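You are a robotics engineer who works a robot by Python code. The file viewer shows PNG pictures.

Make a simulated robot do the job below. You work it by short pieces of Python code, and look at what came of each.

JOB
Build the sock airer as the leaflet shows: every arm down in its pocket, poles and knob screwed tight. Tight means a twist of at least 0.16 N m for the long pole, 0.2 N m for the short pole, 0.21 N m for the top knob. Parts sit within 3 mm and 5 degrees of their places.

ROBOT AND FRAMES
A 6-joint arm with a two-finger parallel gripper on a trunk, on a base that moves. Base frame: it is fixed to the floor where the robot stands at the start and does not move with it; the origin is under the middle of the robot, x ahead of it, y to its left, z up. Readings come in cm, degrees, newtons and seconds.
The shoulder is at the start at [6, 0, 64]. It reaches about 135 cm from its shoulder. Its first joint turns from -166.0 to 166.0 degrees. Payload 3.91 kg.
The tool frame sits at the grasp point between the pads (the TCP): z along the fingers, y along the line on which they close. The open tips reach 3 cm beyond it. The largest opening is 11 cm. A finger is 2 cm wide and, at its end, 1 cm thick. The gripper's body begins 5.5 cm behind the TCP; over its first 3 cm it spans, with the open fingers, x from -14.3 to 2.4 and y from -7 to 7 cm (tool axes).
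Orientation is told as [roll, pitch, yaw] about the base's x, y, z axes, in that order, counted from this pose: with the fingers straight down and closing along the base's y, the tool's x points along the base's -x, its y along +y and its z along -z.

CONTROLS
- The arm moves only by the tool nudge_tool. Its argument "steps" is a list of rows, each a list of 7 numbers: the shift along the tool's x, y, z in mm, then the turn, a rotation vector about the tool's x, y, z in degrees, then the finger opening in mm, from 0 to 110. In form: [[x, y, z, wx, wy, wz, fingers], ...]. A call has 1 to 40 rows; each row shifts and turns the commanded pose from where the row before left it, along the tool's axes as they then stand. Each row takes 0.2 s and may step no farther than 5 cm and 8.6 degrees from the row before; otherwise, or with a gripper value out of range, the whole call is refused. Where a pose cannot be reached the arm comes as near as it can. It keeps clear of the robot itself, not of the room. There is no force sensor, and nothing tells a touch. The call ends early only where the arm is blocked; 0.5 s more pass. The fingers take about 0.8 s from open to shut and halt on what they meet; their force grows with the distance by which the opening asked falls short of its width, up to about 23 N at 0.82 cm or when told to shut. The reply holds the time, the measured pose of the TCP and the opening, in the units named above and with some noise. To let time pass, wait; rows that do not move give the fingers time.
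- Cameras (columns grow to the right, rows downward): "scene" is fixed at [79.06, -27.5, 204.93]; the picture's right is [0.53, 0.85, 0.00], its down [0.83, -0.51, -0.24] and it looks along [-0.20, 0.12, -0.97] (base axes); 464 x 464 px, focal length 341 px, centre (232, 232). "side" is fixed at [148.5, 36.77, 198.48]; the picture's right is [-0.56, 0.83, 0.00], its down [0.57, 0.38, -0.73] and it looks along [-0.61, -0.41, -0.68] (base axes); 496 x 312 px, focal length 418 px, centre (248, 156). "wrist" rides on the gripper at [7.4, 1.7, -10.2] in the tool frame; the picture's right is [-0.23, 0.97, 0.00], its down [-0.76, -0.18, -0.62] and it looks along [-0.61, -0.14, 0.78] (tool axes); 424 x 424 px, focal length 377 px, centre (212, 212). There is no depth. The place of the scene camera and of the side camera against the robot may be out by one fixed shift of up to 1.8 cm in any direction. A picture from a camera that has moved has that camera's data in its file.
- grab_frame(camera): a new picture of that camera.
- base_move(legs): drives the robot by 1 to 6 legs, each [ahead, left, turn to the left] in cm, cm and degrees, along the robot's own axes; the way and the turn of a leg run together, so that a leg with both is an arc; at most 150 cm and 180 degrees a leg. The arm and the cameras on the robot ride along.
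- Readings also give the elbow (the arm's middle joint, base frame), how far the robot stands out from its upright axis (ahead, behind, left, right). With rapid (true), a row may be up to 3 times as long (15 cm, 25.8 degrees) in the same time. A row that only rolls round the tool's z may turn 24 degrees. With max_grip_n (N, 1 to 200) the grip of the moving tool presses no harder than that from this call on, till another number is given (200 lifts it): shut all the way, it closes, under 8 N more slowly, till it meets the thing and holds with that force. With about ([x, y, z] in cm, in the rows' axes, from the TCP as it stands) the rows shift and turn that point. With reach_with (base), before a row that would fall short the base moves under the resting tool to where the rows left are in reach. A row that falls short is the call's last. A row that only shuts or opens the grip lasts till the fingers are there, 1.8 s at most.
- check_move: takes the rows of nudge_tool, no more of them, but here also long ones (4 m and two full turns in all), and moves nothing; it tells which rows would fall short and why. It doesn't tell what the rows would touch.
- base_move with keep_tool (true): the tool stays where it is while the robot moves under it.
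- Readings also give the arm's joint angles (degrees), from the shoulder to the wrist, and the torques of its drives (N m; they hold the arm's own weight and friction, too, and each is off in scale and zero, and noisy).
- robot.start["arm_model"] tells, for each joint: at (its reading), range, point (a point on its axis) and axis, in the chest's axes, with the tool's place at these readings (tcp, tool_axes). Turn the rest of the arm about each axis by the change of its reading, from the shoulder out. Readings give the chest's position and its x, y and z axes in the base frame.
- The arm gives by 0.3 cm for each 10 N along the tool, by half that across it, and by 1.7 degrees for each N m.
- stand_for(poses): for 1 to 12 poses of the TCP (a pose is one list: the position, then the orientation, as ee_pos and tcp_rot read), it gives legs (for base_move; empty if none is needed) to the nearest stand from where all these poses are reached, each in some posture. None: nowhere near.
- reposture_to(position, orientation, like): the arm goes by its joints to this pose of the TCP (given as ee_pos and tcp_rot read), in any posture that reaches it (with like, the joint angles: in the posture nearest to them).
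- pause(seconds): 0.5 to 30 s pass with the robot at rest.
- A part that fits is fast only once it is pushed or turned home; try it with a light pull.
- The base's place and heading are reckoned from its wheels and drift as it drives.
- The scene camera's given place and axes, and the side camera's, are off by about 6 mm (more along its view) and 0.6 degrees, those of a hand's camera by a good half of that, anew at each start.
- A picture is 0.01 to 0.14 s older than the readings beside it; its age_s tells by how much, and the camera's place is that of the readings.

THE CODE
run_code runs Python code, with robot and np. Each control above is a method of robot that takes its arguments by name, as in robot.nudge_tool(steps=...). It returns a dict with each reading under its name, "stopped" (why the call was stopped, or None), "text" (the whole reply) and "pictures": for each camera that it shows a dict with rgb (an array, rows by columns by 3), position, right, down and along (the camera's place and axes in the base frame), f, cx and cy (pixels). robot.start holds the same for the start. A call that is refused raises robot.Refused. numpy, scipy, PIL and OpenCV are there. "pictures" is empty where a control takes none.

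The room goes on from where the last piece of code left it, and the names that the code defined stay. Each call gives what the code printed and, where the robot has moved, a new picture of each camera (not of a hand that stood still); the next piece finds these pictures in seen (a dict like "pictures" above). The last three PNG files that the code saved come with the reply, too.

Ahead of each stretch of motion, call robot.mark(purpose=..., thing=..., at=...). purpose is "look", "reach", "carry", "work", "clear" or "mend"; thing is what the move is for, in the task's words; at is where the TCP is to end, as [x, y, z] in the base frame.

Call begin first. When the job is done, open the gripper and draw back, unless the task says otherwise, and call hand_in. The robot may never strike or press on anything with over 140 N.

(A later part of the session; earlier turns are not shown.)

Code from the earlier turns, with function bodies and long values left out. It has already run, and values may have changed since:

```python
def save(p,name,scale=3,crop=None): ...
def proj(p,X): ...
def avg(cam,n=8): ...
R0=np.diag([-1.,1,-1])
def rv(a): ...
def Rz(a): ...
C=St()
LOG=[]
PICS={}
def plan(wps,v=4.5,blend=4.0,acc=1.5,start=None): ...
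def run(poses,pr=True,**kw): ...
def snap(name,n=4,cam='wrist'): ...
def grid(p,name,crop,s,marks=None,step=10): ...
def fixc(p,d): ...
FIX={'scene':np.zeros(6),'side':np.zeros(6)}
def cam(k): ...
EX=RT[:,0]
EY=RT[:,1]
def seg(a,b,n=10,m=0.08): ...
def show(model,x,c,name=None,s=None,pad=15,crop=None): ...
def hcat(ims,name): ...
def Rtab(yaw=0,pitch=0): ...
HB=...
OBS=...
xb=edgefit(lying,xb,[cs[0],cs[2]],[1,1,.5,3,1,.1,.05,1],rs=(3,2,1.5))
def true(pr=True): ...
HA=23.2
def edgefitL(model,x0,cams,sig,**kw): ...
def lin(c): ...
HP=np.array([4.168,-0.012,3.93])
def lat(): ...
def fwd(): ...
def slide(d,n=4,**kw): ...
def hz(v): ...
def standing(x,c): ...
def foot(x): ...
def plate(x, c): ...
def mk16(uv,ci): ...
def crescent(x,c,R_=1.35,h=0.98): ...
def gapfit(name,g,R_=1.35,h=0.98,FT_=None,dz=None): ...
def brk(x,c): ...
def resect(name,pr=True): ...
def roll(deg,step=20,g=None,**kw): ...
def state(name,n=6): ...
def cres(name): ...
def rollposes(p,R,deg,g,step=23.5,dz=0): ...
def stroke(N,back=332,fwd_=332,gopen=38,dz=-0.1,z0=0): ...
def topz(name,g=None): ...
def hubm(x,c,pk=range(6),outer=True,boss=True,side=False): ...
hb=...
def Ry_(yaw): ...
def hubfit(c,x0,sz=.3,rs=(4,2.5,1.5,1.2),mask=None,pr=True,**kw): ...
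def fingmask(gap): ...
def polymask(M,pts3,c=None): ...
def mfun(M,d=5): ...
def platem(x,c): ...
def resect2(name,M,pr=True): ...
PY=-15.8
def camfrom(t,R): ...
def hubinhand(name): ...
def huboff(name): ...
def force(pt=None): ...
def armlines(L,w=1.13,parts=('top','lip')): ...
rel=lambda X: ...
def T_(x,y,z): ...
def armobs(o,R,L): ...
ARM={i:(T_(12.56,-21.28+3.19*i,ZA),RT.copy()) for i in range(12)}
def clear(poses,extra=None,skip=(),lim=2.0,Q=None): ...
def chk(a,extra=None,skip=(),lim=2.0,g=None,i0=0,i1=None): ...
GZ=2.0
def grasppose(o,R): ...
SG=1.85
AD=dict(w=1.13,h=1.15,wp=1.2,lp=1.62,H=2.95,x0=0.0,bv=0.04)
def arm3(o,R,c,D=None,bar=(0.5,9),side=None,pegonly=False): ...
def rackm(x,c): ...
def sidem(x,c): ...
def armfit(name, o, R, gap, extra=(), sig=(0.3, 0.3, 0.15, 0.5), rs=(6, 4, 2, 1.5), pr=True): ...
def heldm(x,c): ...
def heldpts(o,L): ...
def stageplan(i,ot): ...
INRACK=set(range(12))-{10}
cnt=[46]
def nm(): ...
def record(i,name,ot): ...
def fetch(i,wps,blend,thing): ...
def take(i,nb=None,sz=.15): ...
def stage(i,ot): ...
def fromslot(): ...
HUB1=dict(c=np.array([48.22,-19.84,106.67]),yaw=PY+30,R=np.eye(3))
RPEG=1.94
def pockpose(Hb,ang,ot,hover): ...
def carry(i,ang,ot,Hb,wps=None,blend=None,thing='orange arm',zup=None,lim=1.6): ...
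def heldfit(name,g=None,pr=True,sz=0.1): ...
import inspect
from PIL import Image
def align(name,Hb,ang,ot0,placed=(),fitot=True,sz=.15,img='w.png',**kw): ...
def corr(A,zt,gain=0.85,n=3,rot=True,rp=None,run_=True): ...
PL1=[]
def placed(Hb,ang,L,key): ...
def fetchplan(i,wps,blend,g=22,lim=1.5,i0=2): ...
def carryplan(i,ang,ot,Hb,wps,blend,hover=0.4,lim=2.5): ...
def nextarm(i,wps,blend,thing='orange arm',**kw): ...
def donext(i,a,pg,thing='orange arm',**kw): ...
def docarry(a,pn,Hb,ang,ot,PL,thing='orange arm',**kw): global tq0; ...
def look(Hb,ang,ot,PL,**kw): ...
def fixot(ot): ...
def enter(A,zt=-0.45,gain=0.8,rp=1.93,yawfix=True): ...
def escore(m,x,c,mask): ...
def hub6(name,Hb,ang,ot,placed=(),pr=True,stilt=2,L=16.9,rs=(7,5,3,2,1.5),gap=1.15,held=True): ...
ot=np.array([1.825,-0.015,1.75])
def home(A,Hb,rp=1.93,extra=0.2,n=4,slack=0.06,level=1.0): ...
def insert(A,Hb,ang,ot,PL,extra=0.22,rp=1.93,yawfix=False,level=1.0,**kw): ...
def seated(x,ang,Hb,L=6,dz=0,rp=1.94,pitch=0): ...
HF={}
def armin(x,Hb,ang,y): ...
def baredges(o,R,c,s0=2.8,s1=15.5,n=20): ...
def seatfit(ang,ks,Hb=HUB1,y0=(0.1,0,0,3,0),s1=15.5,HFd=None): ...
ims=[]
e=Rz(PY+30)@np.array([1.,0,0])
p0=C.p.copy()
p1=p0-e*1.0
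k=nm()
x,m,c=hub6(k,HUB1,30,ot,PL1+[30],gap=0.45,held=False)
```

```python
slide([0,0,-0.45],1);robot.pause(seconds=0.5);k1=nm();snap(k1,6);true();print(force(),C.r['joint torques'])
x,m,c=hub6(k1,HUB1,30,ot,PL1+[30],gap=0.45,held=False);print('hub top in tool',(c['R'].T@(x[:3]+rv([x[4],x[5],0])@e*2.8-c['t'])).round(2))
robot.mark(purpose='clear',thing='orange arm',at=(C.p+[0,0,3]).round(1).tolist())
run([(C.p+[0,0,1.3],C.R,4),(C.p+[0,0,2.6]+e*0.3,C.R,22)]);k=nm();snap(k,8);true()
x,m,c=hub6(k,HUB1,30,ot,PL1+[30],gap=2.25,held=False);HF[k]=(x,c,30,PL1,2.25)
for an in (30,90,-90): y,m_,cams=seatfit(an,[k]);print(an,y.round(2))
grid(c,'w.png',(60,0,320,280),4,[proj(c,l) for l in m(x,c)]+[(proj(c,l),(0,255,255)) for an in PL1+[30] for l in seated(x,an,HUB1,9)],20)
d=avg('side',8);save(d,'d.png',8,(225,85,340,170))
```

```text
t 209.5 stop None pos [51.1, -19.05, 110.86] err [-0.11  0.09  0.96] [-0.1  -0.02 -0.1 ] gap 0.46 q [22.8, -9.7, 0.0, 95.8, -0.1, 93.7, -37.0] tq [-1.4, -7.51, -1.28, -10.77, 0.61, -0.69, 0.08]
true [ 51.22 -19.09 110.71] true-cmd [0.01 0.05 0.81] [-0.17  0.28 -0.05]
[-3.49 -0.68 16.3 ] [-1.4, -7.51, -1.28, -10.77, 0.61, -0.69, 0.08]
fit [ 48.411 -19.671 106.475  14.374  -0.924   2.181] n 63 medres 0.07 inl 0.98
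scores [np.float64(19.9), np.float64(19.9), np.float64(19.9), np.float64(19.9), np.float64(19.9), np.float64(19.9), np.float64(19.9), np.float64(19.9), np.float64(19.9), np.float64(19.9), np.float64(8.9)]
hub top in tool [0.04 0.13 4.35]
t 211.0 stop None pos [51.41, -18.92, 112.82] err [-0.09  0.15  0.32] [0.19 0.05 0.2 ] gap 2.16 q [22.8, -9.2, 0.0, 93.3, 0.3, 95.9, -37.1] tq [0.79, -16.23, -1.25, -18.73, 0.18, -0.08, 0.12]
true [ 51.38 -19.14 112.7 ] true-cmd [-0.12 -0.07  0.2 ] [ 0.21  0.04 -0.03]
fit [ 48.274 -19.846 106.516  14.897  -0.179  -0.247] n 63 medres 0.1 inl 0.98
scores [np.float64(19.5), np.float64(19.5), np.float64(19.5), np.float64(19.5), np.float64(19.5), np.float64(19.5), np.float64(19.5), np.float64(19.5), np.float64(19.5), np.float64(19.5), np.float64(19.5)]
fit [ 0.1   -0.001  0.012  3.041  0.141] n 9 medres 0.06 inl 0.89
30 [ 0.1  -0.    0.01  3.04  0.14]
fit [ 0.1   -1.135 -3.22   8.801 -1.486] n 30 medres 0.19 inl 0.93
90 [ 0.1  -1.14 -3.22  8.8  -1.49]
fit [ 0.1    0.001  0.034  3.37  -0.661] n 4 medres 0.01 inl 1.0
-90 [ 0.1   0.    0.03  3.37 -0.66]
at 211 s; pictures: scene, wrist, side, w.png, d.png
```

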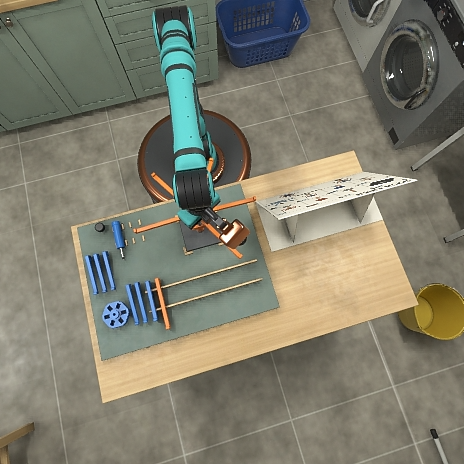

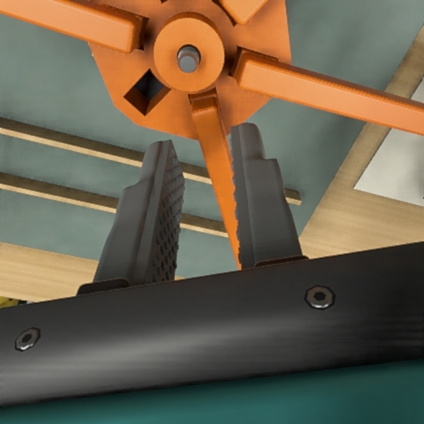

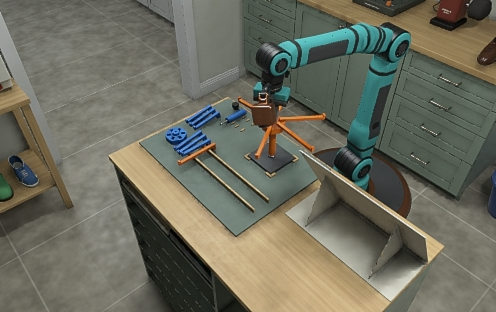

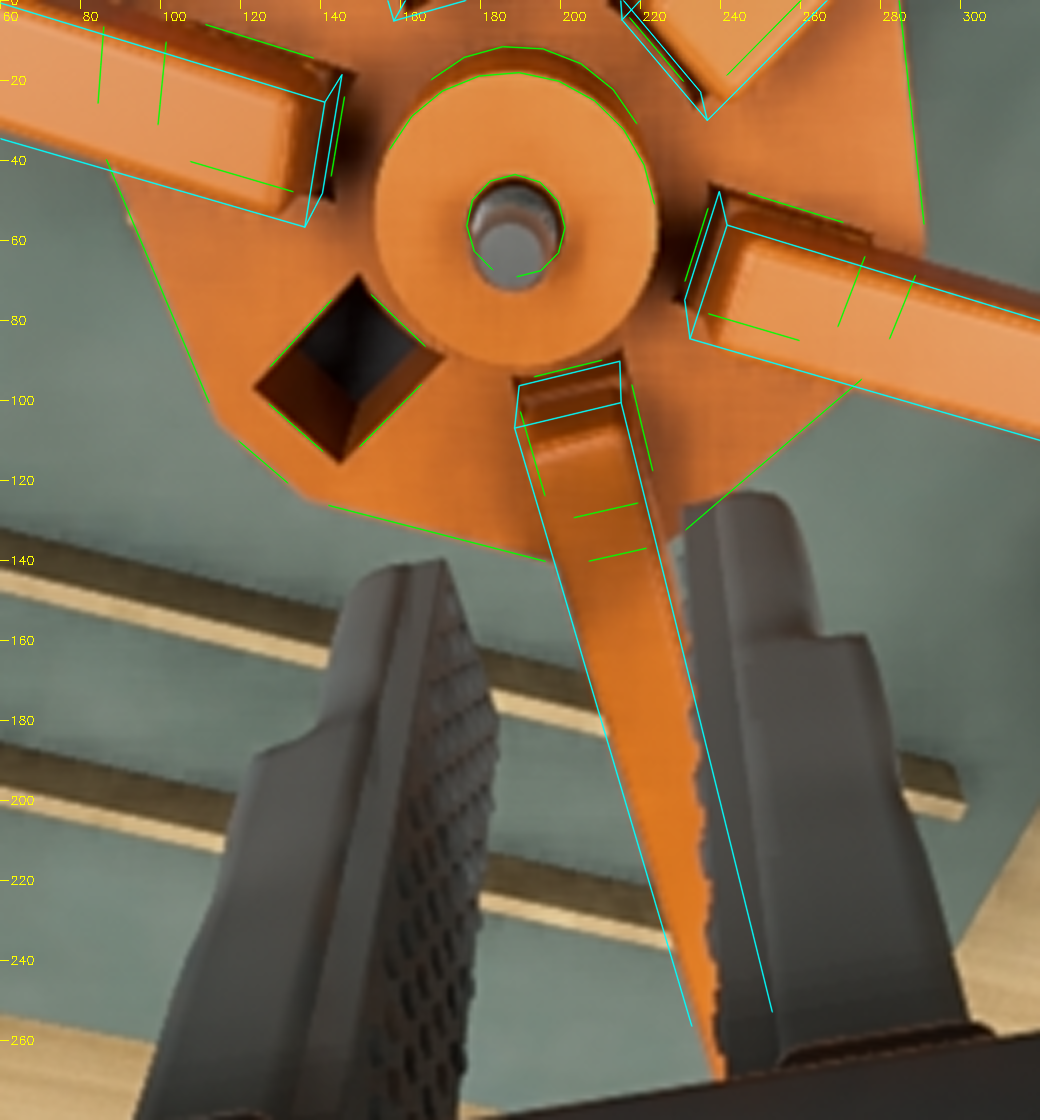

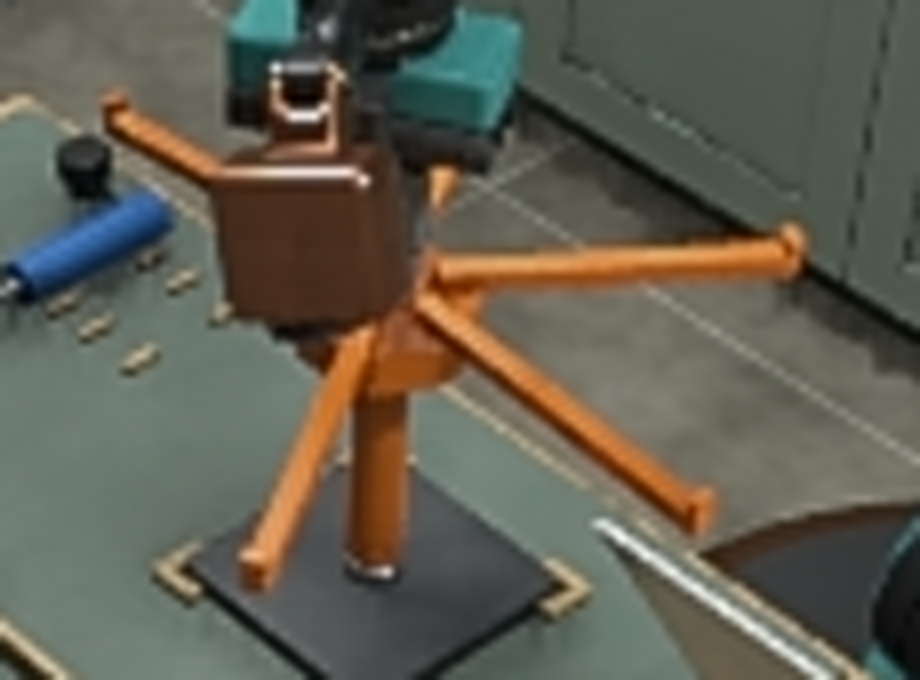

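```python
placed(HUB1,30,16.9,'o30');PL1.append(30)
a,pg=fetchplan(1,[(T_(12.0,-12.5,112.5),Rtab(6),22)],[8,2.5],lim=2.5,i0=0)
print([rel(p).tolist() for p,R,g in a])
def take(i,nb=None,sz=.1,zc=None):
    true(False);k=nm();snap(k,5)
    nb=[j for j in INRACK if j!=i and -3<=j-i<=2] if nb is None else nb
    ot,x,m,c=armfit(k,*ARM[i],2.25,[ARM[j] for j in nb],sig=(.3,.3,sz,.5),rs=(9,6,4,2,1.5));print('in tool',ot.round(2))
    C.im=show(m,x,c,None,s=3,crop=(60,40,340,280))
    d=c['R']@(ot-[SG,0,GZ]);dv=C.R[:,2]*(d@C.R[:,2]);dh=d-dv
    assert np.linalg.norm(dh)<0.8 and abs(np.linalg.norm(dv)-1.9)<0.6,d
    if zc is not None: dv=np.array([0,0,zc-C.p[2]])
    run([(C.p+dh*0.8+dv*0.3,C.R,22),(C.p+dh*0.8+dv*0.75,C.R,22),(C.p+dh*0.8+dv,C.R,22),(C.p+dh*0.8+dv,C.R,0)])
    assert 1.0<C.r['finger_gap']<1.25
    true(False);k=nm();snap(k,8);INRACK.discard(i);del OBS['a%d'%i]
    x,m,tc=heldfit(k,[SG,0,2.2],sz=.3);C.im2=show(m,x,tc,None,s=5,crop=(140,60,260,200));return x[:3]
```

```text
sim 10 ok True min [ 24.   -8.1   0.   84.4  -0.   79.2 -36.3] max [ 38.5   6.8   0.   94.   -0.   95.3 -23.4] end [ 38.5   6.8   0.   94.   -0.   79.2 -23.4] maxstep 3.9000000000000057
clear {('fing', 'pole'): (2.3, 0), ('fing', 'o90'): (2.06, 0), ('fing', 'o30'): (1.68, 0), ('fing', 'a0'): (0.9, 9), ('fing', 'a1'): (0.96, 9), ('fing', 'rail'): (1.95, 9)}
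[[3.72, 0.43, 112.5], [5.2, -1.88, 112.5], [7.42, -5.35, 112.5], [9.73, -8.99, 112.17], [11.57, -12.01, 110.62], [12.91, -14.39, 107.79], [13.83, -16.21, 103.87], [14.59, -17.76, 100.14], [14.76, -18.09, 97.47], [14.76, -18.09, 96.1]]
at 211 s; pictures: none, as the robot has not moved
```

```python
robot.mark(purpose='reach',thing='orange arm',at=pg.round(1).tolist())
run(a);ot=take(1,zc=94.15);hcat([C.im,C.im2],'w.png');print(ot)
a,pn=carryplan(1,-30,ot,HUB1,lambda pn,Rn:[(C.p+[0,0,5]+EX*0.4,C.R,0),(T_(11.5,-12,114.4),Rtab(-12),0),(pn+[0,0,2.3],Rn,0)],[2.5,7,2],lim=2.5)
print(len(a),[rel(p).tolist() for p,R,g in a])
```

```text
t 213.5 stop None pos [57.94, -41.29, 96.31] err [ 0.19 -0.15  0.21] [-0.14  0.24  0.2 ] gap 2.16 q [38.5, 6.5, 0.0, 93.9, -0.1, 79.6, -23.4] tq [-0.12, -32.84, -1.14, -18.54, 0.03, -0.07, 0.16]
fit [ 0.322 -0.172 -0.219  0.008] n 60 medres 0.15 inl 0.98
in tool [2.09 0.04 4.16]
t 215.0 stop None pos [57.47, -41.1, 94.47] err [-0.09 -0.04  0.32] [-0.02  0.32  0.2 ] gap 1.08 q [38.6, 6.4, 0.0, 96.0, -0.1, 77.7, -23.6] tq [0.7, -33.0, -1.72, -19.07, 0.05, -0.01, 0.04]
fit [ 1.716 -0.019  2.108  0.    -0.   ] n 32 medres 0.21 inl 0.69
[ 1.7155918  -0.01921167  2.10848449]
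sim 11 ok True min [ 26.7  -8.3   0.   82.6  -0.   78.5 -23.4] max [38.5  6.7  0.  94.8 -0.  97.2 19.1] end [26.7 -8.3  0.  93.4 -0.  94.9 19.1] maxstep 8.5
clear {('held', 'a0'): (2.16, 0), ('held', 'rail'): (1.92, 0), ('held', 'o-90'): (0.91, 9), ('held', 'pole'): (1.64, 9), ('held', 'hub1'): (0.37, 9), ('held', 'o30'): (0.91, 9), ('fing', 'pole'): (2.37, 9), ('fing', 'hub1'): (2.38, 9), ('fing', 'o-90'): (1.56, 9), ('fing', 'o30'): (1.55, 9)}
11 [[14.66, -18.06, 95.4], [14.81, -18.0, 97.88], [14.44, -17.16, 101.43], [13.53, -15.55, 105.46], [12.59, -13.93, 109.45], [11.19, -11.86, 112.44], [9.14, -9.17, 114.06], [6.48, -5.89, 114.39], [4.09, -2.98, 114.38], [3.17, -1.86, 113.33], [3.17, -1.86, 112.08]]
at 215 s; pictures: scene, wrist, side, w.png
```

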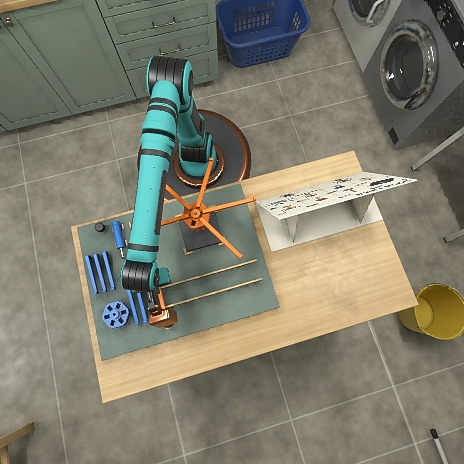

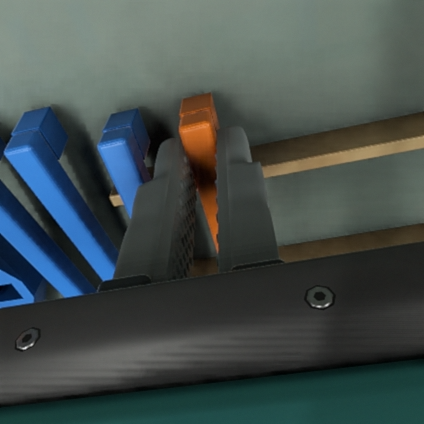

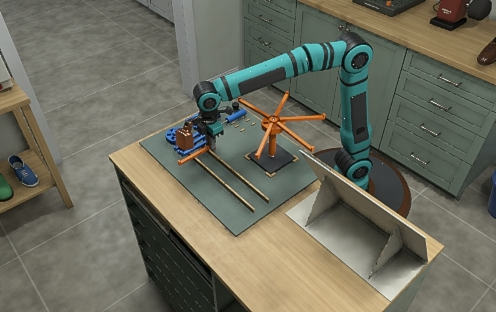

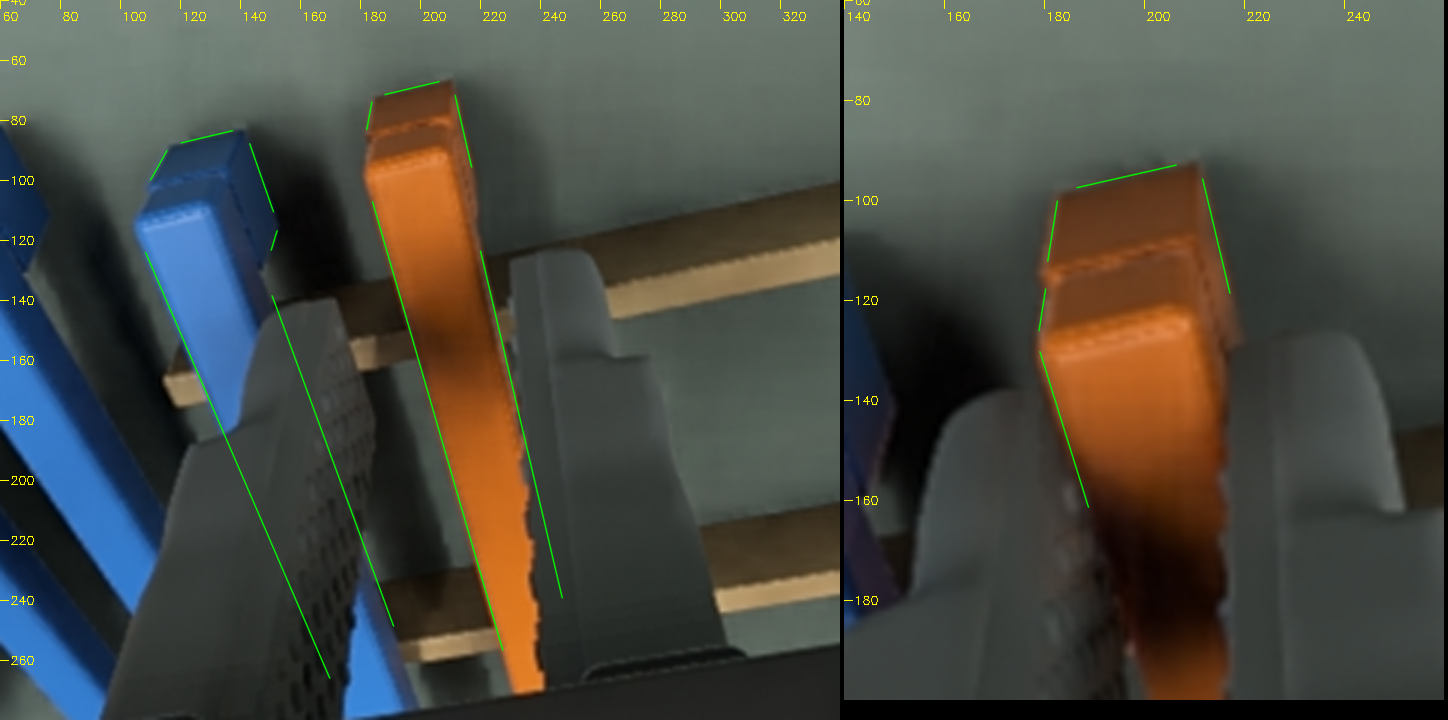

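```python
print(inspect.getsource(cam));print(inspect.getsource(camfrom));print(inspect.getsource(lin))
PICS['sd5']=avg('side',16);PICS['sc5']=avg('scene',16)
for kk in('sd5','sc5'): PICS[kk].pop('rs');PICS[kk].pop('all')
hcat([grid(PICS['sd5'],None,(230,85,335,165),8,None,10),grid(PICS['sc5'],None,(145,150,265,265),6,None,10)],'d.png')
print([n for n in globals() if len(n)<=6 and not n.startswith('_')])
```

```text
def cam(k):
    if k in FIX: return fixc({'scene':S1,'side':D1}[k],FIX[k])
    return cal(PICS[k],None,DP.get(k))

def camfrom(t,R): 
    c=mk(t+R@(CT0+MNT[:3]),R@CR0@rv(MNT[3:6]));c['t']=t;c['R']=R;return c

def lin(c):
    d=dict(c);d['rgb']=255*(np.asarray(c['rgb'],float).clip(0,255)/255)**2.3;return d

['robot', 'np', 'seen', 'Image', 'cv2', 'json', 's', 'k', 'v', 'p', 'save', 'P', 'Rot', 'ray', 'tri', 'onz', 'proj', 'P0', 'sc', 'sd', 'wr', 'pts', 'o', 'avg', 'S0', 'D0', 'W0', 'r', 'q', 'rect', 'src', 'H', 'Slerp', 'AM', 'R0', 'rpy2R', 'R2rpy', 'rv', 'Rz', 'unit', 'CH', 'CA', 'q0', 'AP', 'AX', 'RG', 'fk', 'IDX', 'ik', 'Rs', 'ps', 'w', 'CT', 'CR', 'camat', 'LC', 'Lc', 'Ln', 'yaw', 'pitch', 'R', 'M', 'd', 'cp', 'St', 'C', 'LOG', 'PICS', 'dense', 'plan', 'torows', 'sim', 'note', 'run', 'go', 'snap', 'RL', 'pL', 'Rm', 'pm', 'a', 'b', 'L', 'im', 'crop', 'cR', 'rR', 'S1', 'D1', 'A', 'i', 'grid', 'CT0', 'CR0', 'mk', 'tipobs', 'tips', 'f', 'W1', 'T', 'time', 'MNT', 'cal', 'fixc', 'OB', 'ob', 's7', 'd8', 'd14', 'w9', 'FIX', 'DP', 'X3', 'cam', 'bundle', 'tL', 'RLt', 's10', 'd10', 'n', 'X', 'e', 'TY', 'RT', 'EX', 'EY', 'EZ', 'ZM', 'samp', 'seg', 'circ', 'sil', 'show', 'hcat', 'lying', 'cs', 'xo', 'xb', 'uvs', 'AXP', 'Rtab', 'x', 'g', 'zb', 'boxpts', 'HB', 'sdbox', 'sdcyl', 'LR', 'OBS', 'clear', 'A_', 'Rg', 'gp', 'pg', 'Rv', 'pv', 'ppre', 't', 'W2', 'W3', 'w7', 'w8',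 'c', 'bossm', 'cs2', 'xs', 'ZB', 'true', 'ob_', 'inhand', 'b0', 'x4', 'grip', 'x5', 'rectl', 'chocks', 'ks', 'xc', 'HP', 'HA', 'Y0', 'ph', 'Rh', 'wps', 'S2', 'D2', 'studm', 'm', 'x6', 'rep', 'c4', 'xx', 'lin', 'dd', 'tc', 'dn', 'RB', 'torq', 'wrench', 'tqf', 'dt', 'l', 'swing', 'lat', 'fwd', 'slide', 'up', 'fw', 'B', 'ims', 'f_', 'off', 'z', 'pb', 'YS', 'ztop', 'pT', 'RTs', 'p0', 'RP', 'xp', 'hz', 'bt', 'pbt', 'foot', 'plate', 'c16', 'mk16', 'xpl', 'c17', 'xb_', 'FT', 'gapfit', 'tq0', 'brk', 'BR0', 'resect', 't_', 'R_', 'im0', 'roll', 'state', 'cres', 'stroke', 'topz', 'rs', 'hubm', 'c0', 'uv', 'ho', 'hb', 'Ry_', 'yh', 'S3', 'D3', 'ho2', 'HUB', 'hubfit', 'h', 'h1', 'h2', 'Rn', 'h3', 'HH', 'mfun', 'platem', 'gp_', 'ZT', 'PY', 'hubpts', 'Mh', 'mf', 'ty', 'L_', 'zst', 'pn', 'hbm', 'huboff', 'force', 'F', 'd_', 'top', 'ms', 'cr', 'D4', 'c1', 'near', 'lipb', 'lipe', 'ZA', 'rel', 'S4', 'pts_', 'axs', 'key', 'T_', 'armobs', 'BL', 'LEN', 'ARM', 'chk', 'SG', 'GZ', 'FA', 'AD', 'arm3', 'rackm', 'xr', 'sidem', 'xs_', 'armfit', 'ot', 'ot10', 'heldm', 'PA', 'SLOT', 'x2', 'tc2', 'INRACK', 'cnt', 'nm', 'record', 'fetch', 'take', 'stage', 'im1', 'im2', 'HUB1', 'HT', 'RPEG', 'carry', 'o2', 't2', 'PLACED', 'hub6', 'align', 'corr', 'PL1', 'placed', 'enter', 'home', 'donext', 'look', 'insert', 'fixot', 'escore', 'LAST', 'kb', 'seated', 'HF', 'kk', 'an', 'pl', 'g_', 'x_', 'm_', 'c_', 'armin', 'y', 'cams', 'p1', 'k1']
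at 215 s; pictures: d.png
```

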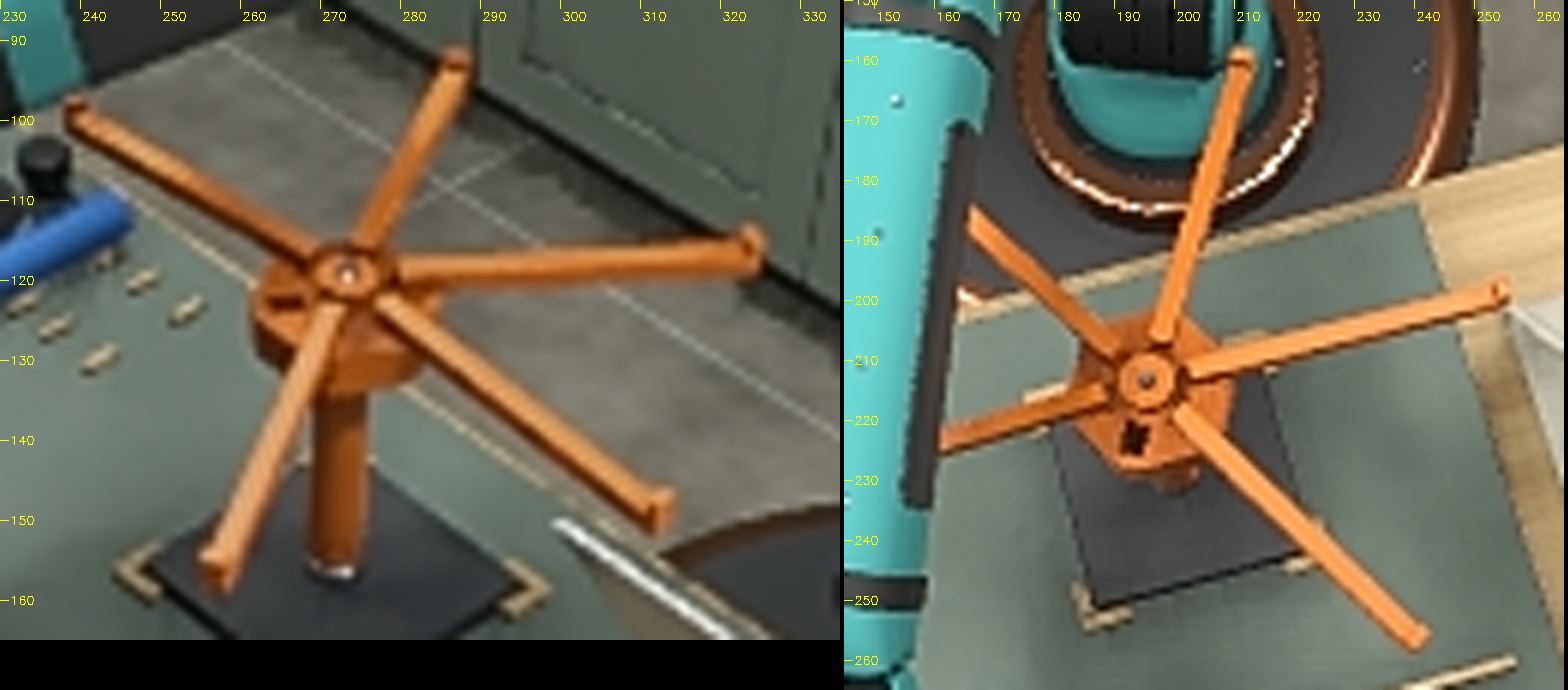

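```python
def fcam(k,p): return fixc(p,FIX[k])
def barsil(o,R,c,s0,s1,n=16):
    v=(c['position']-o)@R;w,h=0.575,1.15;out=[]
    cs=np.array([[w,-.015],[-w,-.015],[w,-h],[-w,-h]]);ang=[np.arctan2((q-v[1:])[0],-(q-v[1:])[1]) for q in cs]
    for q in (cs[np.argmin(ang)],cs[np.argmax(ang)]): out.append(o+seg([s0,*q],[s1,*q],n,0)@R.T)
    return out
def towerfit(ps,Hb,angs,L,mask=None,p0=4.5):
    cams=[fcam('side',ps[0]),fcam('scene',ps[1])];n=len(angs)
    def m(y,c):
        x=np.r_[y[:6]];out=[];sh=np.r_[y[6:8],0] if c['f']<400 else np.zeros(3)
        for j,an in enumerate(angs):
            o,R=armin(x,Hb,an,[0.15,0,0.12,y[8+j],y[8+n+j]]);out+=barsil(o+sh,R,c,4.5,L-1.5)
        return out
    y0=np.r_[Hb['c'],Hb['yaw'],0,0,0,0,[p0]*n,[0]*n]
    y=edgefitL(m,y0,cams,np.r_[.3,.3,.1,2,1,1,.3,.3,[2]*n,[.5]*n],rs=(3,2,1.5,1.2),thr=0.5,mask=mask);return y,m,cams
y,m_,cams=towerfit((PICS['sd5'],PICS['sc5']),HUB1,PL1,16.9,mask=lambda uv,ci:(uv[:,0]>168)|(ci==0))
print(PL1,'pitch',y[8:13].round(1),'yaw',y[13:].round(1))
hcat([grid(cams[0],None,(230,85,335,165),8,[proj(cams[0],l) for l in m_(y,cams[0])],10),grid(cams[1],None,(145,150,265,265),6,[proj(cams[1],l) for l in m_(y,cams[1])],10)],'d.png')
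```

```text
fit [ 48.763 -20.238 106.654  14.889   4.15   17.138  -1.038   0.462   8.904
   4.773  28.816  19.062  -9.817   0.155  -0.5     2.892  -1.996   1.123] n 265 medres 0.21 inl 0.85
[-90, 90, -150, 150, 30] pitch [ 8.9  4.8 28.8 19.1 -9.8] yaw [ 0.2 -0.5  2.9 -2.   1.1]
at 215 s; pictures: d.png
```

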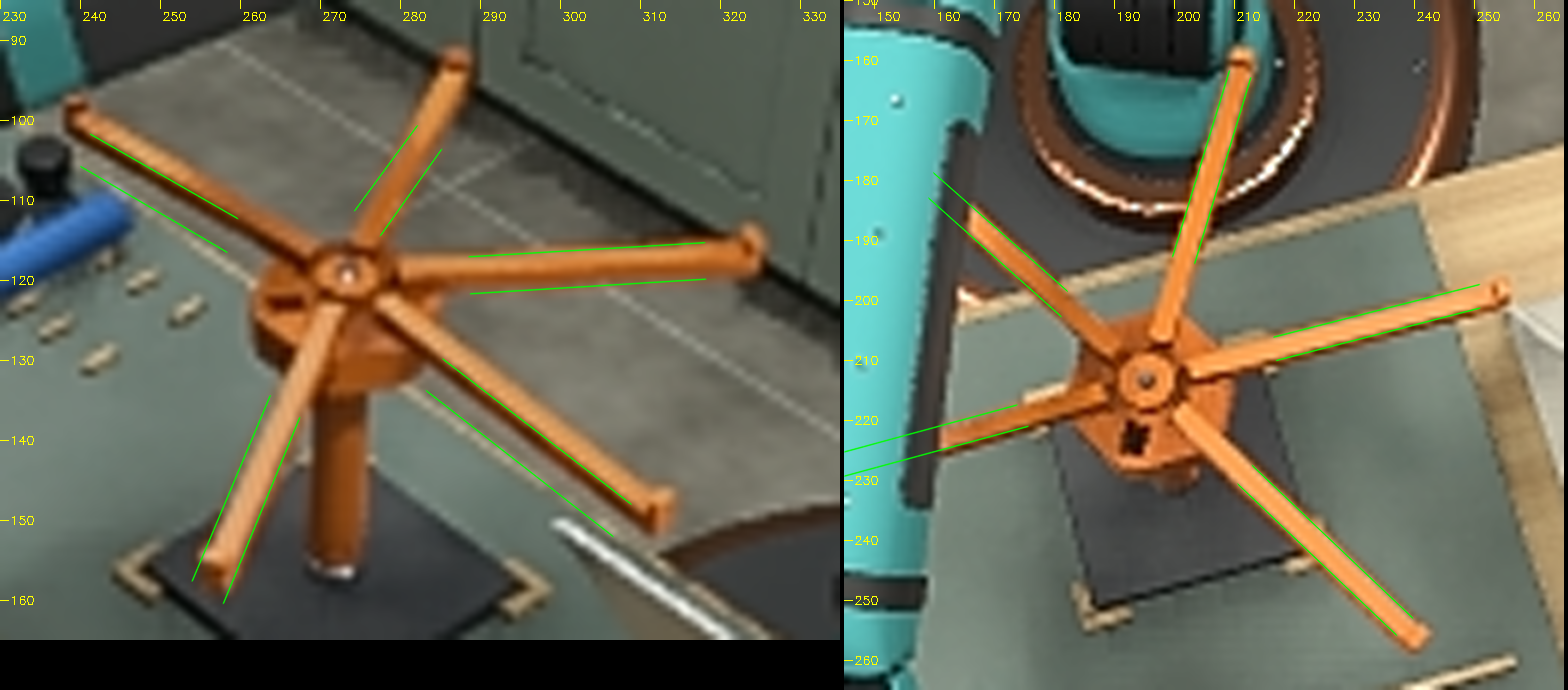

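```python
def chroma(p,col='o'):
    I=np.asarray(p['rgb'],float);v=(I[...,0]-I[...,1]*1.15)/(I.sum(2)+30) if col=='o' else (I[...,2]-I[...,0]*1.1)/(I.sum(2)+30)
    v=np.clip(v/0.13,0,1);q=dict(p);q['rgb']=np.repeat((255*v**(1/2.3))[...,None],3,2);return q
def towerfit(ps,Hb,angs,L,mask=None,p0=4.5,col='o',tilt0=(0,0)):
    cams=[fcam('side',chroma(ps[0],col)),fcam('scene',chroma(ps[1],col))];n=len(angs)
    def m(y,c):
        x=np.r_[Hb['c']+[y[0],y[1],0],Hb['yaw']+y[2],tilt0];out=[];sh=np.r_[y[3:5],0] if c['f']<400 else np.zeros(3)
        for j,an in enumerate(angs):
            o,R=armin(x,Hb,an,[0.15,0,0.12,y[5+j],y[5+n+j]]);out+=barsil(o+sh,R,c,4.0,L-1.5)
        return out
    y0=np.r_[0,0,0,0,0,[p0]*n,[0]*n]
    y=edgefitL(m,y0,cams,np.r_[.3,.3,2,.3,.3,[3]*n,[.7]*n],rs=(2,1.5,1.2),thr=20,mask=mask);return y,m,cams
y,m_,cams=towerfit((PICS['sd5'],PICS['sc5']),HUB1,PL1,16.9,mask=lambda uv,ci:(uv[:,0]>168)|(ci==0))
print(PL1,'pitch',y[5:10].round(1),'yaw',y[10:].round(1))
hcat([grid(cams[0],None,(230,85,335,165),8,[proj(cams[0],l) for l in m_(y,cams[0])],10),grid(cams[1],None,(145,150,265,265),6,[proj(cams[1],l) for l in m_(y,cams[1])],10)],'d.png')
```

```text
fit [-0.52  -0.239  0.637  0.272  0.081  4.841  4.328  2.001  4.569  6.741
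 -0.013  0.264 -1.293 -0.72   0.793] n 245 medres 0.17 inl 0.89
[-90, 90, -150, 150, 30] pitch [4.8 4.3 2.  4.6 6.7] yaw [-0.   0.3 -1.3 -0.7  0.8]
at 215 s; pictures: d.png
```

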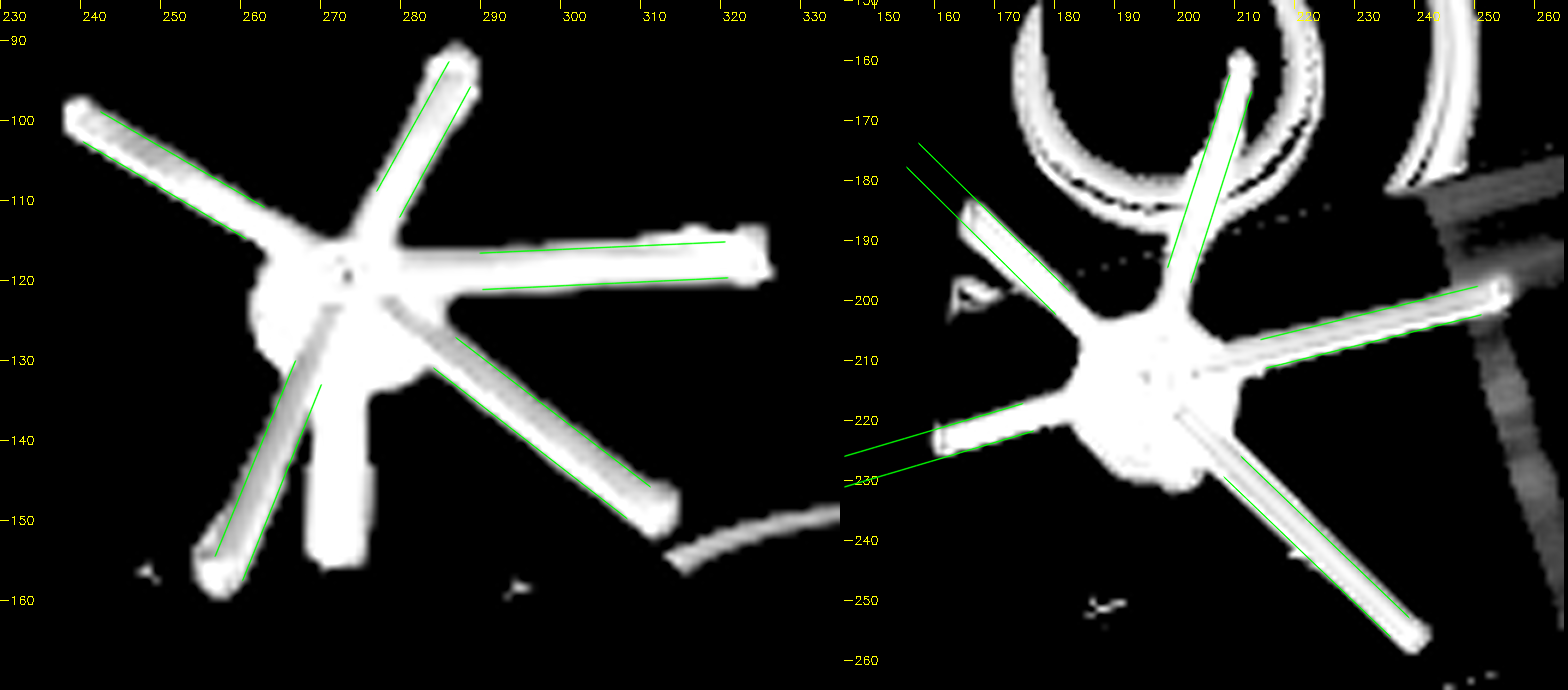

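```python
ot=np.array([1.70,-0.02,2.15])
A=docarry(a,pn,HUB1,-30,ot,PL1)
```

```text
t 217.7 stop None pos [50.7, -22.36, 112.32] err [-0.08  0.09  0.24] [0.36 0.21 0.3 ] gap 1.08 q [26.6, -8.5, 0.0, 93.1, 0.3, 95.6, 19.0] tq [0.08, -18.34, -0.78, -19.11, 0.03, -0.02, -0.08]
true [ 50.85 -22.41 112.26] true-cmd [0.07 0.04 0.18] [0.53 0.3  0.15]
fit [ 48.339 -19.883 106.45   14.882  -0.24   -0.065] n 44 medres 0.11 inl 0.93
scores [np.float64(19.5), np.float64(19.5), np.float64(19.5), np.float64(19.5), np.float64(19.5), np.float64(19.5), np.float64(19.5), np.float64(19.5), np.float64(19.5), np.float64(19.4), np.float64(6.8)]
hub [ 48.34 -19.88 106.45  14.88  -0.24  -0.06] ot [ 1.7  -0.02  2.15] peg bottom inner edge in pocket frame [1.812 0.004 0.771] rot [ 0.28  0.81 -0.54]
at 218 s; pictures: scene, wrist, side, w.png
```

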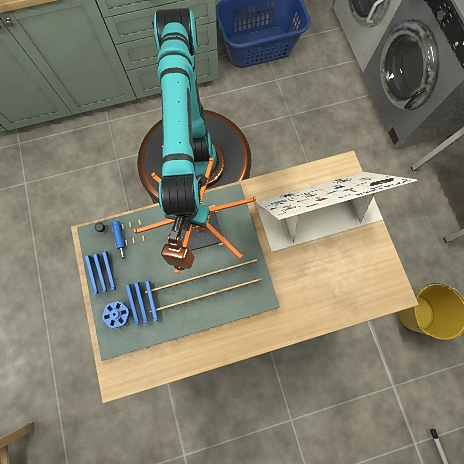

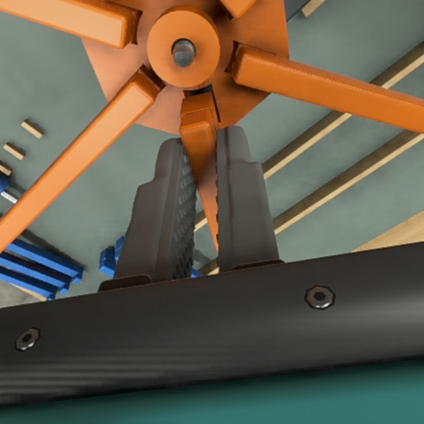

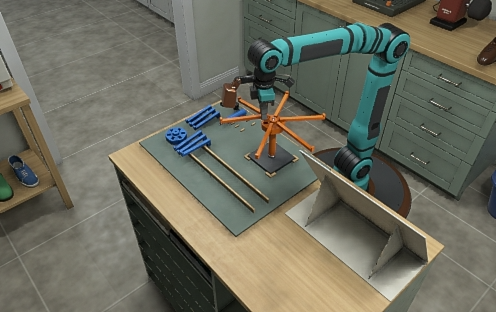

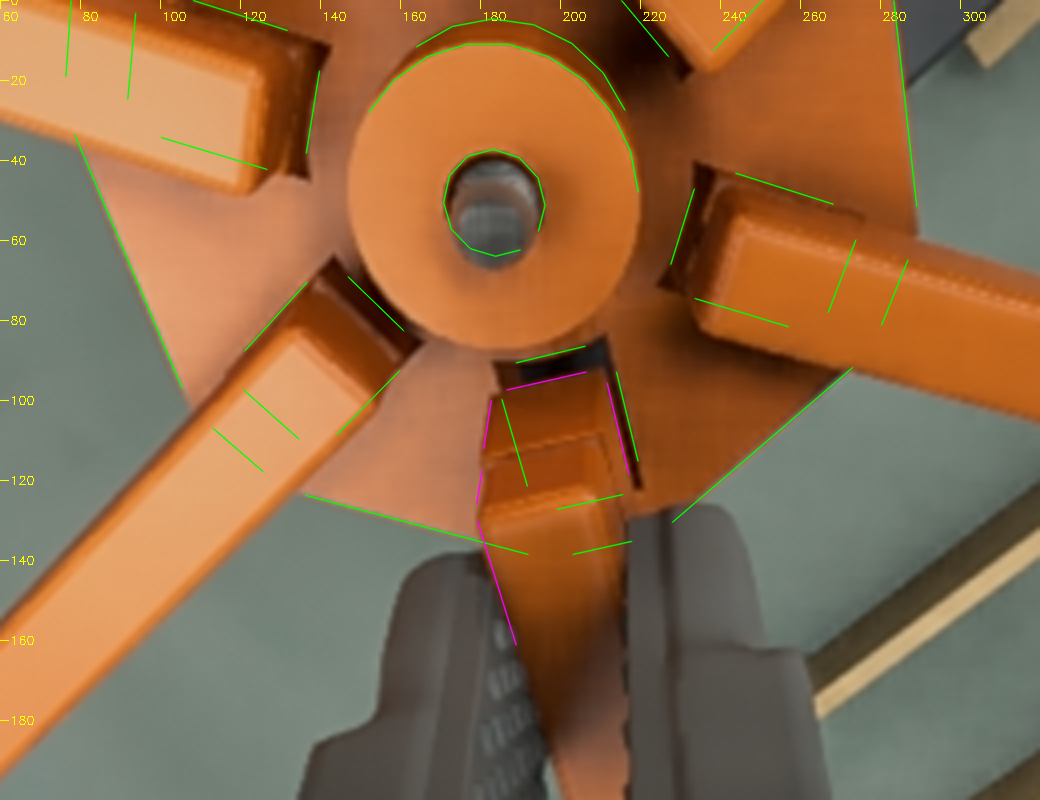

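```python
A=insert(A,HUB1,-30,ot,PL1,extra=0.25)
```

```text
enter d [ 0.07 -0.07  0.  ] w 0 z0 0.76
t 219.0 stop None pos [50.82, -22.52, 111.11] err [-0.03 -0.01  0.24] [-0.07  0.07  0.2 ] gap 1.08 q [26.6, -8.6, 0.0, 94.5, -0.2, 94.0, 19.0] tq [-0.02, -17.54, -1.3, -19.41, -0.12, -0.14, 0.08]
F [-0.29  0.79 -0.06]
fit [ 48.295 -19.853 106.546  13.508  -0.337  -0.119] n 39 medres 0.12 inl 0.92
scores [np.float64(19.9), np.float64(19.9), np.float64(19.9), np.float64(19.9), np.float64(19.9), np.float64(19.9), np.float64(19.9), np.float64(19.9), np.float64(19.9), np.float64(19.9), np.float64(7.5)]
hub [ 48.3  -19.85 106.55  13.51  -0.34  -0.12] ot [ 1.7  -0.02  2.15] peg bottom inner edge in pocket frame [ 1.984 -0.034 -0.464] rot [-0.04  0.35  0.91]
home d [ 0.    0.06 -1.53] turn 0
t 220.0 stop None pos [50.86, -22.33, 109.9] err [0.   0.13 0.56] [-0.28 -0.14  0.1 ] gap 1.08 q [26.4, -8.9, 0.0, 96.1, -0.2, 92.6, 19.1] tq [-1.02, -15.05, -1.04, -16.84, 0.22, -0.03, 0.01]
F [-0.63 -0.64  4.68]
fit [ 48.357 -19.836 106.481  14.446   0.707   1.163] n 39 medres 0.09 inl 1.0
scores [np.float64(19.8), np.float64(19.8), np.float64(19.8), np.float64(19.8), np.float64(19.8), np.float64(19.8), np.float64(19.8), np.float64(19.8), np.float64(19.8), np.float64(19.8), np.float64(6.1)]
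hub [ 48.36 -19.84 106.48  14.45   0.71   1.16] ot [ 1.7  -0.02  2.15] peg bottom inner edge in pocket frame [ 1.928  0.009 -1.779] rot [ 0.07 -1.32 -0.13]
at 220 s; pictures: scene, wrist, side, w.png
```

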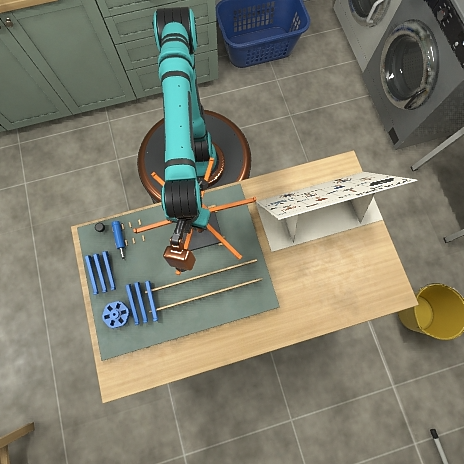

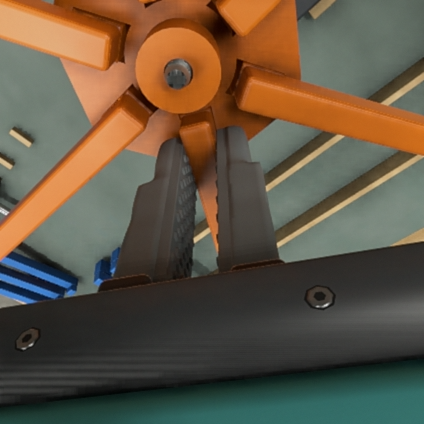

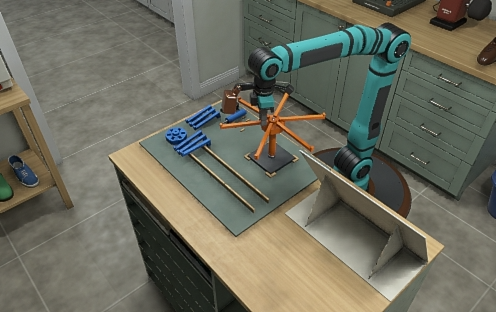

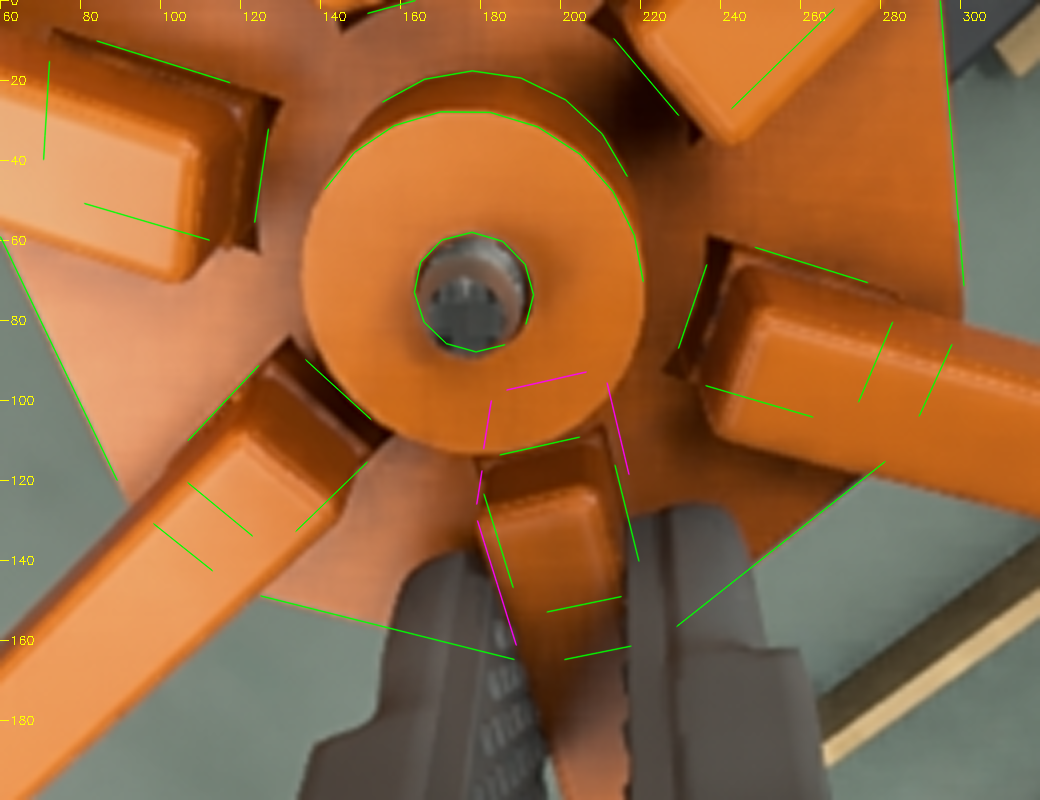

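```python
print('HP',HP,'HA',HA,'xb',xb,'hb',hb);print({k:(v.min(0).round(1).tolist(),v.max(0).round(1).tolist()) for k,v in HB.items()})
for p,R,r in LOG[:48]:
    print(r['t'],rel(p).tolist(),r['tcp_rot'],r['finger_gap'],r['joint angles'][-1],r['joint torques'][-1])
```

```text
HP [ 4.168 -0.012  3.93 ] HA 23.2 xb [ 30.98534881 -43.7436187   90.35055128 -15.01789882   9.47670393
   1.32125251  -0.00088786   4.8       ] hb [ 59.05742647 -57.43969661  91.24999989  74.26210561   1.88598313
   3.60017383   0.61477052   3.94940235   4.18385047   1.34098387
   1.20149856   0.4182561 ]
{'body': ([-5.5, -7.0, -10.5], [2.4, 7.0, -5.5]), 'box': ([-14.3, -3.8, -15.5], [-3.0, 4.6, -5.5]), 'cam': ([3.0, 0.2, -13.0], [9.2, 3.3, -9.5]), 'wrist': ([-5.3, -5.3, -24.0], [5.3, 5.3, -10.5])}
3.2 [-4.46, -3.45, 120.0] [0.0, -1.8, 0.1] 10.98 -31.0 -0.05
7.0 [-18.74, 38.37, 129.48] [0.0, -15.9, 0.7] 10.98 34.1 0.1
13.1 [-6.02, 2.8, 103.89] [0.0, 4.2, -40.0] 10.98 16.7 -0.04
15.2 [-4.95, -21.61, 99.66] [0.2, 23.2, -14.8] 6.41 -31.7 0.0
17.0 [-4.86, -21.69, 92.23] [0.1, 23.2, -14.8] 4.61 -30.1 -0.09
17.7 [-4.86, -21.54, 92.26] [0.0, 22.9, -15.1] 2.58 -29.9 0.09
22.6 [-0.3, -1.94, 98.01] [0.3, -66.7, 64.5] 2.58 -120.9 0.15
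23.3 [-0.02, -2.04, 97.81] [0.5, -66.8, 64.4] 2.58 -121.1 0.09
24.0 [0.03, -2.03, 97.23] [0.4, -67.2, 64.3] 2.58 -121.5 0.14
25.6 [-0.72, -1.7, 97.31] [-0.2, -67.0, 40.3] 2.58 -111.7 0.07
26.9 [-0.96, -1.54, 97.36] [-0.9, -67.1, 40.6] 2.58 -111.7 0.28
27.6 [-0.96, -1.54, 97.74] [0.4, -66.6, 39.7] 2.58 -111.1 0.18
28.5 [-1.05, -1.68, 97.99] [0.2, -66.8, 39.9] 2.58 -110.9 0.06
30.3 [-3.35, -4.95, 96.31] [0.2, -66.8, 39.9] 2.58 -114.8 -0.01
31.2 [-3.35, -4.95, 96.01] [0.2, -66.8, 39.9] 2.58 -115.1 0.06
31.8 [-3.35, -4.95, 95.93] [0.4, -66.6, 39.7] 5.57 -115.1 0.07
36.2 [-2.28, -3.23, 103.1] [0.2, -0.1, 134.9] 4.95 -164.5 0.03
36.9 [-2.35, -3.36, 103.1] [0.2, -0.2, 134.9] 2.6 -164.8 0.06
38.9 [0.09, 0.12, 105.17] [-0.2, 0.0, 134.9] 2.6 -159.9 0.01
39.7 [-0.02, 0.05, 105.23] [-0.2, 0.0, 134.9] 2.6 -160.0 -0.03
40.4 [0.03, 0.06, 104.99] [-0.1, -0.1, 134.9] 2.6 -159.9 0.14
41.1 [0.06, 0.02, 104.69] [-0.2, -0.1, 134.9] 2.6 -160.0 0.09
41.8 [0.06, 0.02, 104.39] [-0.2, -0.1, 134.9] 2.59 -160.0 0.03
44.0 [0.06, 0.02, 104.39] [-0.2, -0.2, 15.3] 2.59 -40.2 -0.04
46.7 [0.06, 0.02, 104.39] [0.2, 0.0, 170.0] 2.59 165.0 0.02
47.4 [0.06, 0.02, 104.77] [0.2, -0.1, 169.9] 2.59 165.2 -0.04
47.9 [0.06, 0.02, 104.59] [0.2, -0.1, 169.9] 2.59 165.2 0.04
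56.3 [0.06, 0.02, 104.49] [0.1, 0.1, 169.7] 2.6 165.3 0.07
64.8 [0.06, 0.02, 104.37] [0.2, 0.0, 169.6] 2.64 165.5 0.09
73.0 [0.06, 0.02, 104.23] [0.2, 0.2, 170.0] 2.64 165.1 -0.04
81.2 [0.06, 0.02, 104.15] [0.0, -0.2, 170.6] 2.65 164.4 0.25
84.5 [0.06, 0.02, 104.15] [0.1, -0.4, 170.0] 6.02 165.0 0.11
87.9 [7.42, -35.89, 97.45] [-0.1, 0.1, -122.6] 10.31 67.9 0.2
90.7 [10.75, -31.86, 95.65] [-0.2, 0.1, -61.8] 10.22 11.7 0.0
92.2 [10.75, -31.86, 95.65] [-0.2, 0.1, -61.8] 10.22 11.7 0.05
93.8 [11.74, -30.96, 92.31] [-0.1, -0.2, -62.5] 9.83 13.3 0.06
95.0 [11.74, -30.96, 92.31] [-0.1, -0.2, -62.5] 7.84 13.4 -0.04
98.6 [-0.03, 0.04, 112.62] [0.0, 0.0, -45.9] 7.84 20.8 0.12
99.3 [0.27, -0.02, 112.22] [0.0, 0.0, -45.9] 7.84 20.7 0.1
100.2 [0.33, -0.0, 111.52] [-0.1, 0.0, -45.9] 7.84 20.9 0.06
101.0 [0.3, 0.01, 110.82] [-0.1, 0.0, -45.9] 7.84 20.9 0.13
102.1 [0.2, 0.01, 110.72] [0.0, 0.0, -45.9] 7.84 20.8 0.04
103.8 [0.2, 0.01, 107.52] [-0.1, -0.1, -45.9] 7.84 20.8 0.05
104.5 [0.2, 0.01, 107.62] [-0.1, -0.1, -45.5] 10.08 20.4 0.03
107.4 [14.41, 10.62, 96.2] [0.3, 0.0, -15.1] 2.32 2.4 0.14
108.9 [14.93, 10.82, 94.21] [0.3, 0.1, -15.1] 1.1 2.7 0.05
112.8 [1.21, -38.8, 93.85] [0.2, 8.6, -15.1] 1.1 -42.2 0.01
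113.7 [1.21, -38.8, 93.73] [0.3, 8.6, -15.1] 2.2 -42.2 0.02
at 220 s; pictures: none, as the robot has not moved
```

```python
PL1.append(-30)
def placed(Hb,ang,L,key):
    R=Rz(PY+ang)@rv([0,4.5,0]);OBS[key]=armobs(Hb['c']+Rz(PY+ang)@[RPEG+.15,0,AD['h']+.12],R,L)
for an in PL1: placed(HUB1,an,16.9,'o%d'%an)
HA=22.0;SB=4.8;ZP=2.2
dB=Rz(xb[3])@np.array([1.,0,0]);Rg=Rz(xb[3])@rv([0,HA,0])@R0
pg=xb[:3]+dB*SB-Rg[:,2]*ZP;print('grasp',rel(pg))
g0=C.g;C.g=22
a=chk(plan([(C.p+[0,0,4.8],C.R,22),(T_(-3.5,-28.8,113.2),Rtab(-3,14),44),(pg+[0,0,7.2]-EY*0.3,Rg,50)],v=4.6,acc=1.4,blend=[2.2,5]),lim=3,i0=2)
C.g=g0
print([rel(p).tolist() for p,R,g in a])
chk([(pg+[0,0,z_],Rg,46) for z_ in(7,5,3,1,0)],lim=3);
```

```text
grasp [ -4.78 -27.57  92.39]
sim 13 ok True min [ 26.6  -8.4   0.   84.4 -13.   93.4 -36.8] max [ 52.5   1.4   0.   98.2   0.  106.2  19.2] end [ 51.5   1.4   0.   98.2 -13.   98.2 -36.3] maxstep 9.2
clear {('body', 'o-90'): (1.89, 10)}
[[3.24, -1.85, 110.67], [3.19, -2.05, 113.09], [2.48, -4.89, 114.04], [1.43, -9.1, 113.89], [0.37, -13.32, 113.74], [-0.68, -17.53, 113.59], [-1.74, -21.75, 113.45], [-2.76, -25.74, 113.09], [-3.54, -28.04, 111.18], [-4.04, -28.41, 107.47], [-4.41, -28.14, 103.53], [-4.65, -27.96, 100.9], [-4.78, -27.87, 99.59]]
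sim 5 ok True min [ 51.3   1.2   0.   98.6 -12.9  90.9 -36.1] max [ 51.3   2.2   0.  104.9 -12.8  98.  -34.4] end [ 51.3   2.2   0.  104.9 -12.8  90.9 -34.4] maxstep 2.0
clear {('body', 'o-90'): (1.59, 1), ('fing', 'bpole'): (0.99, 3), ('fing', 'knob'): (1.94, 4), ('box', 'a0'): (2.12, 4), ('box', 'a5'): (1.71, 4), ('box', 'a2'): (1.66, 4), ('fing', 'table'): (0.2, 4), ('box', 'a7'): (2.24, 4)}
at 220 s; pictures: none, as the robot has not moved
```

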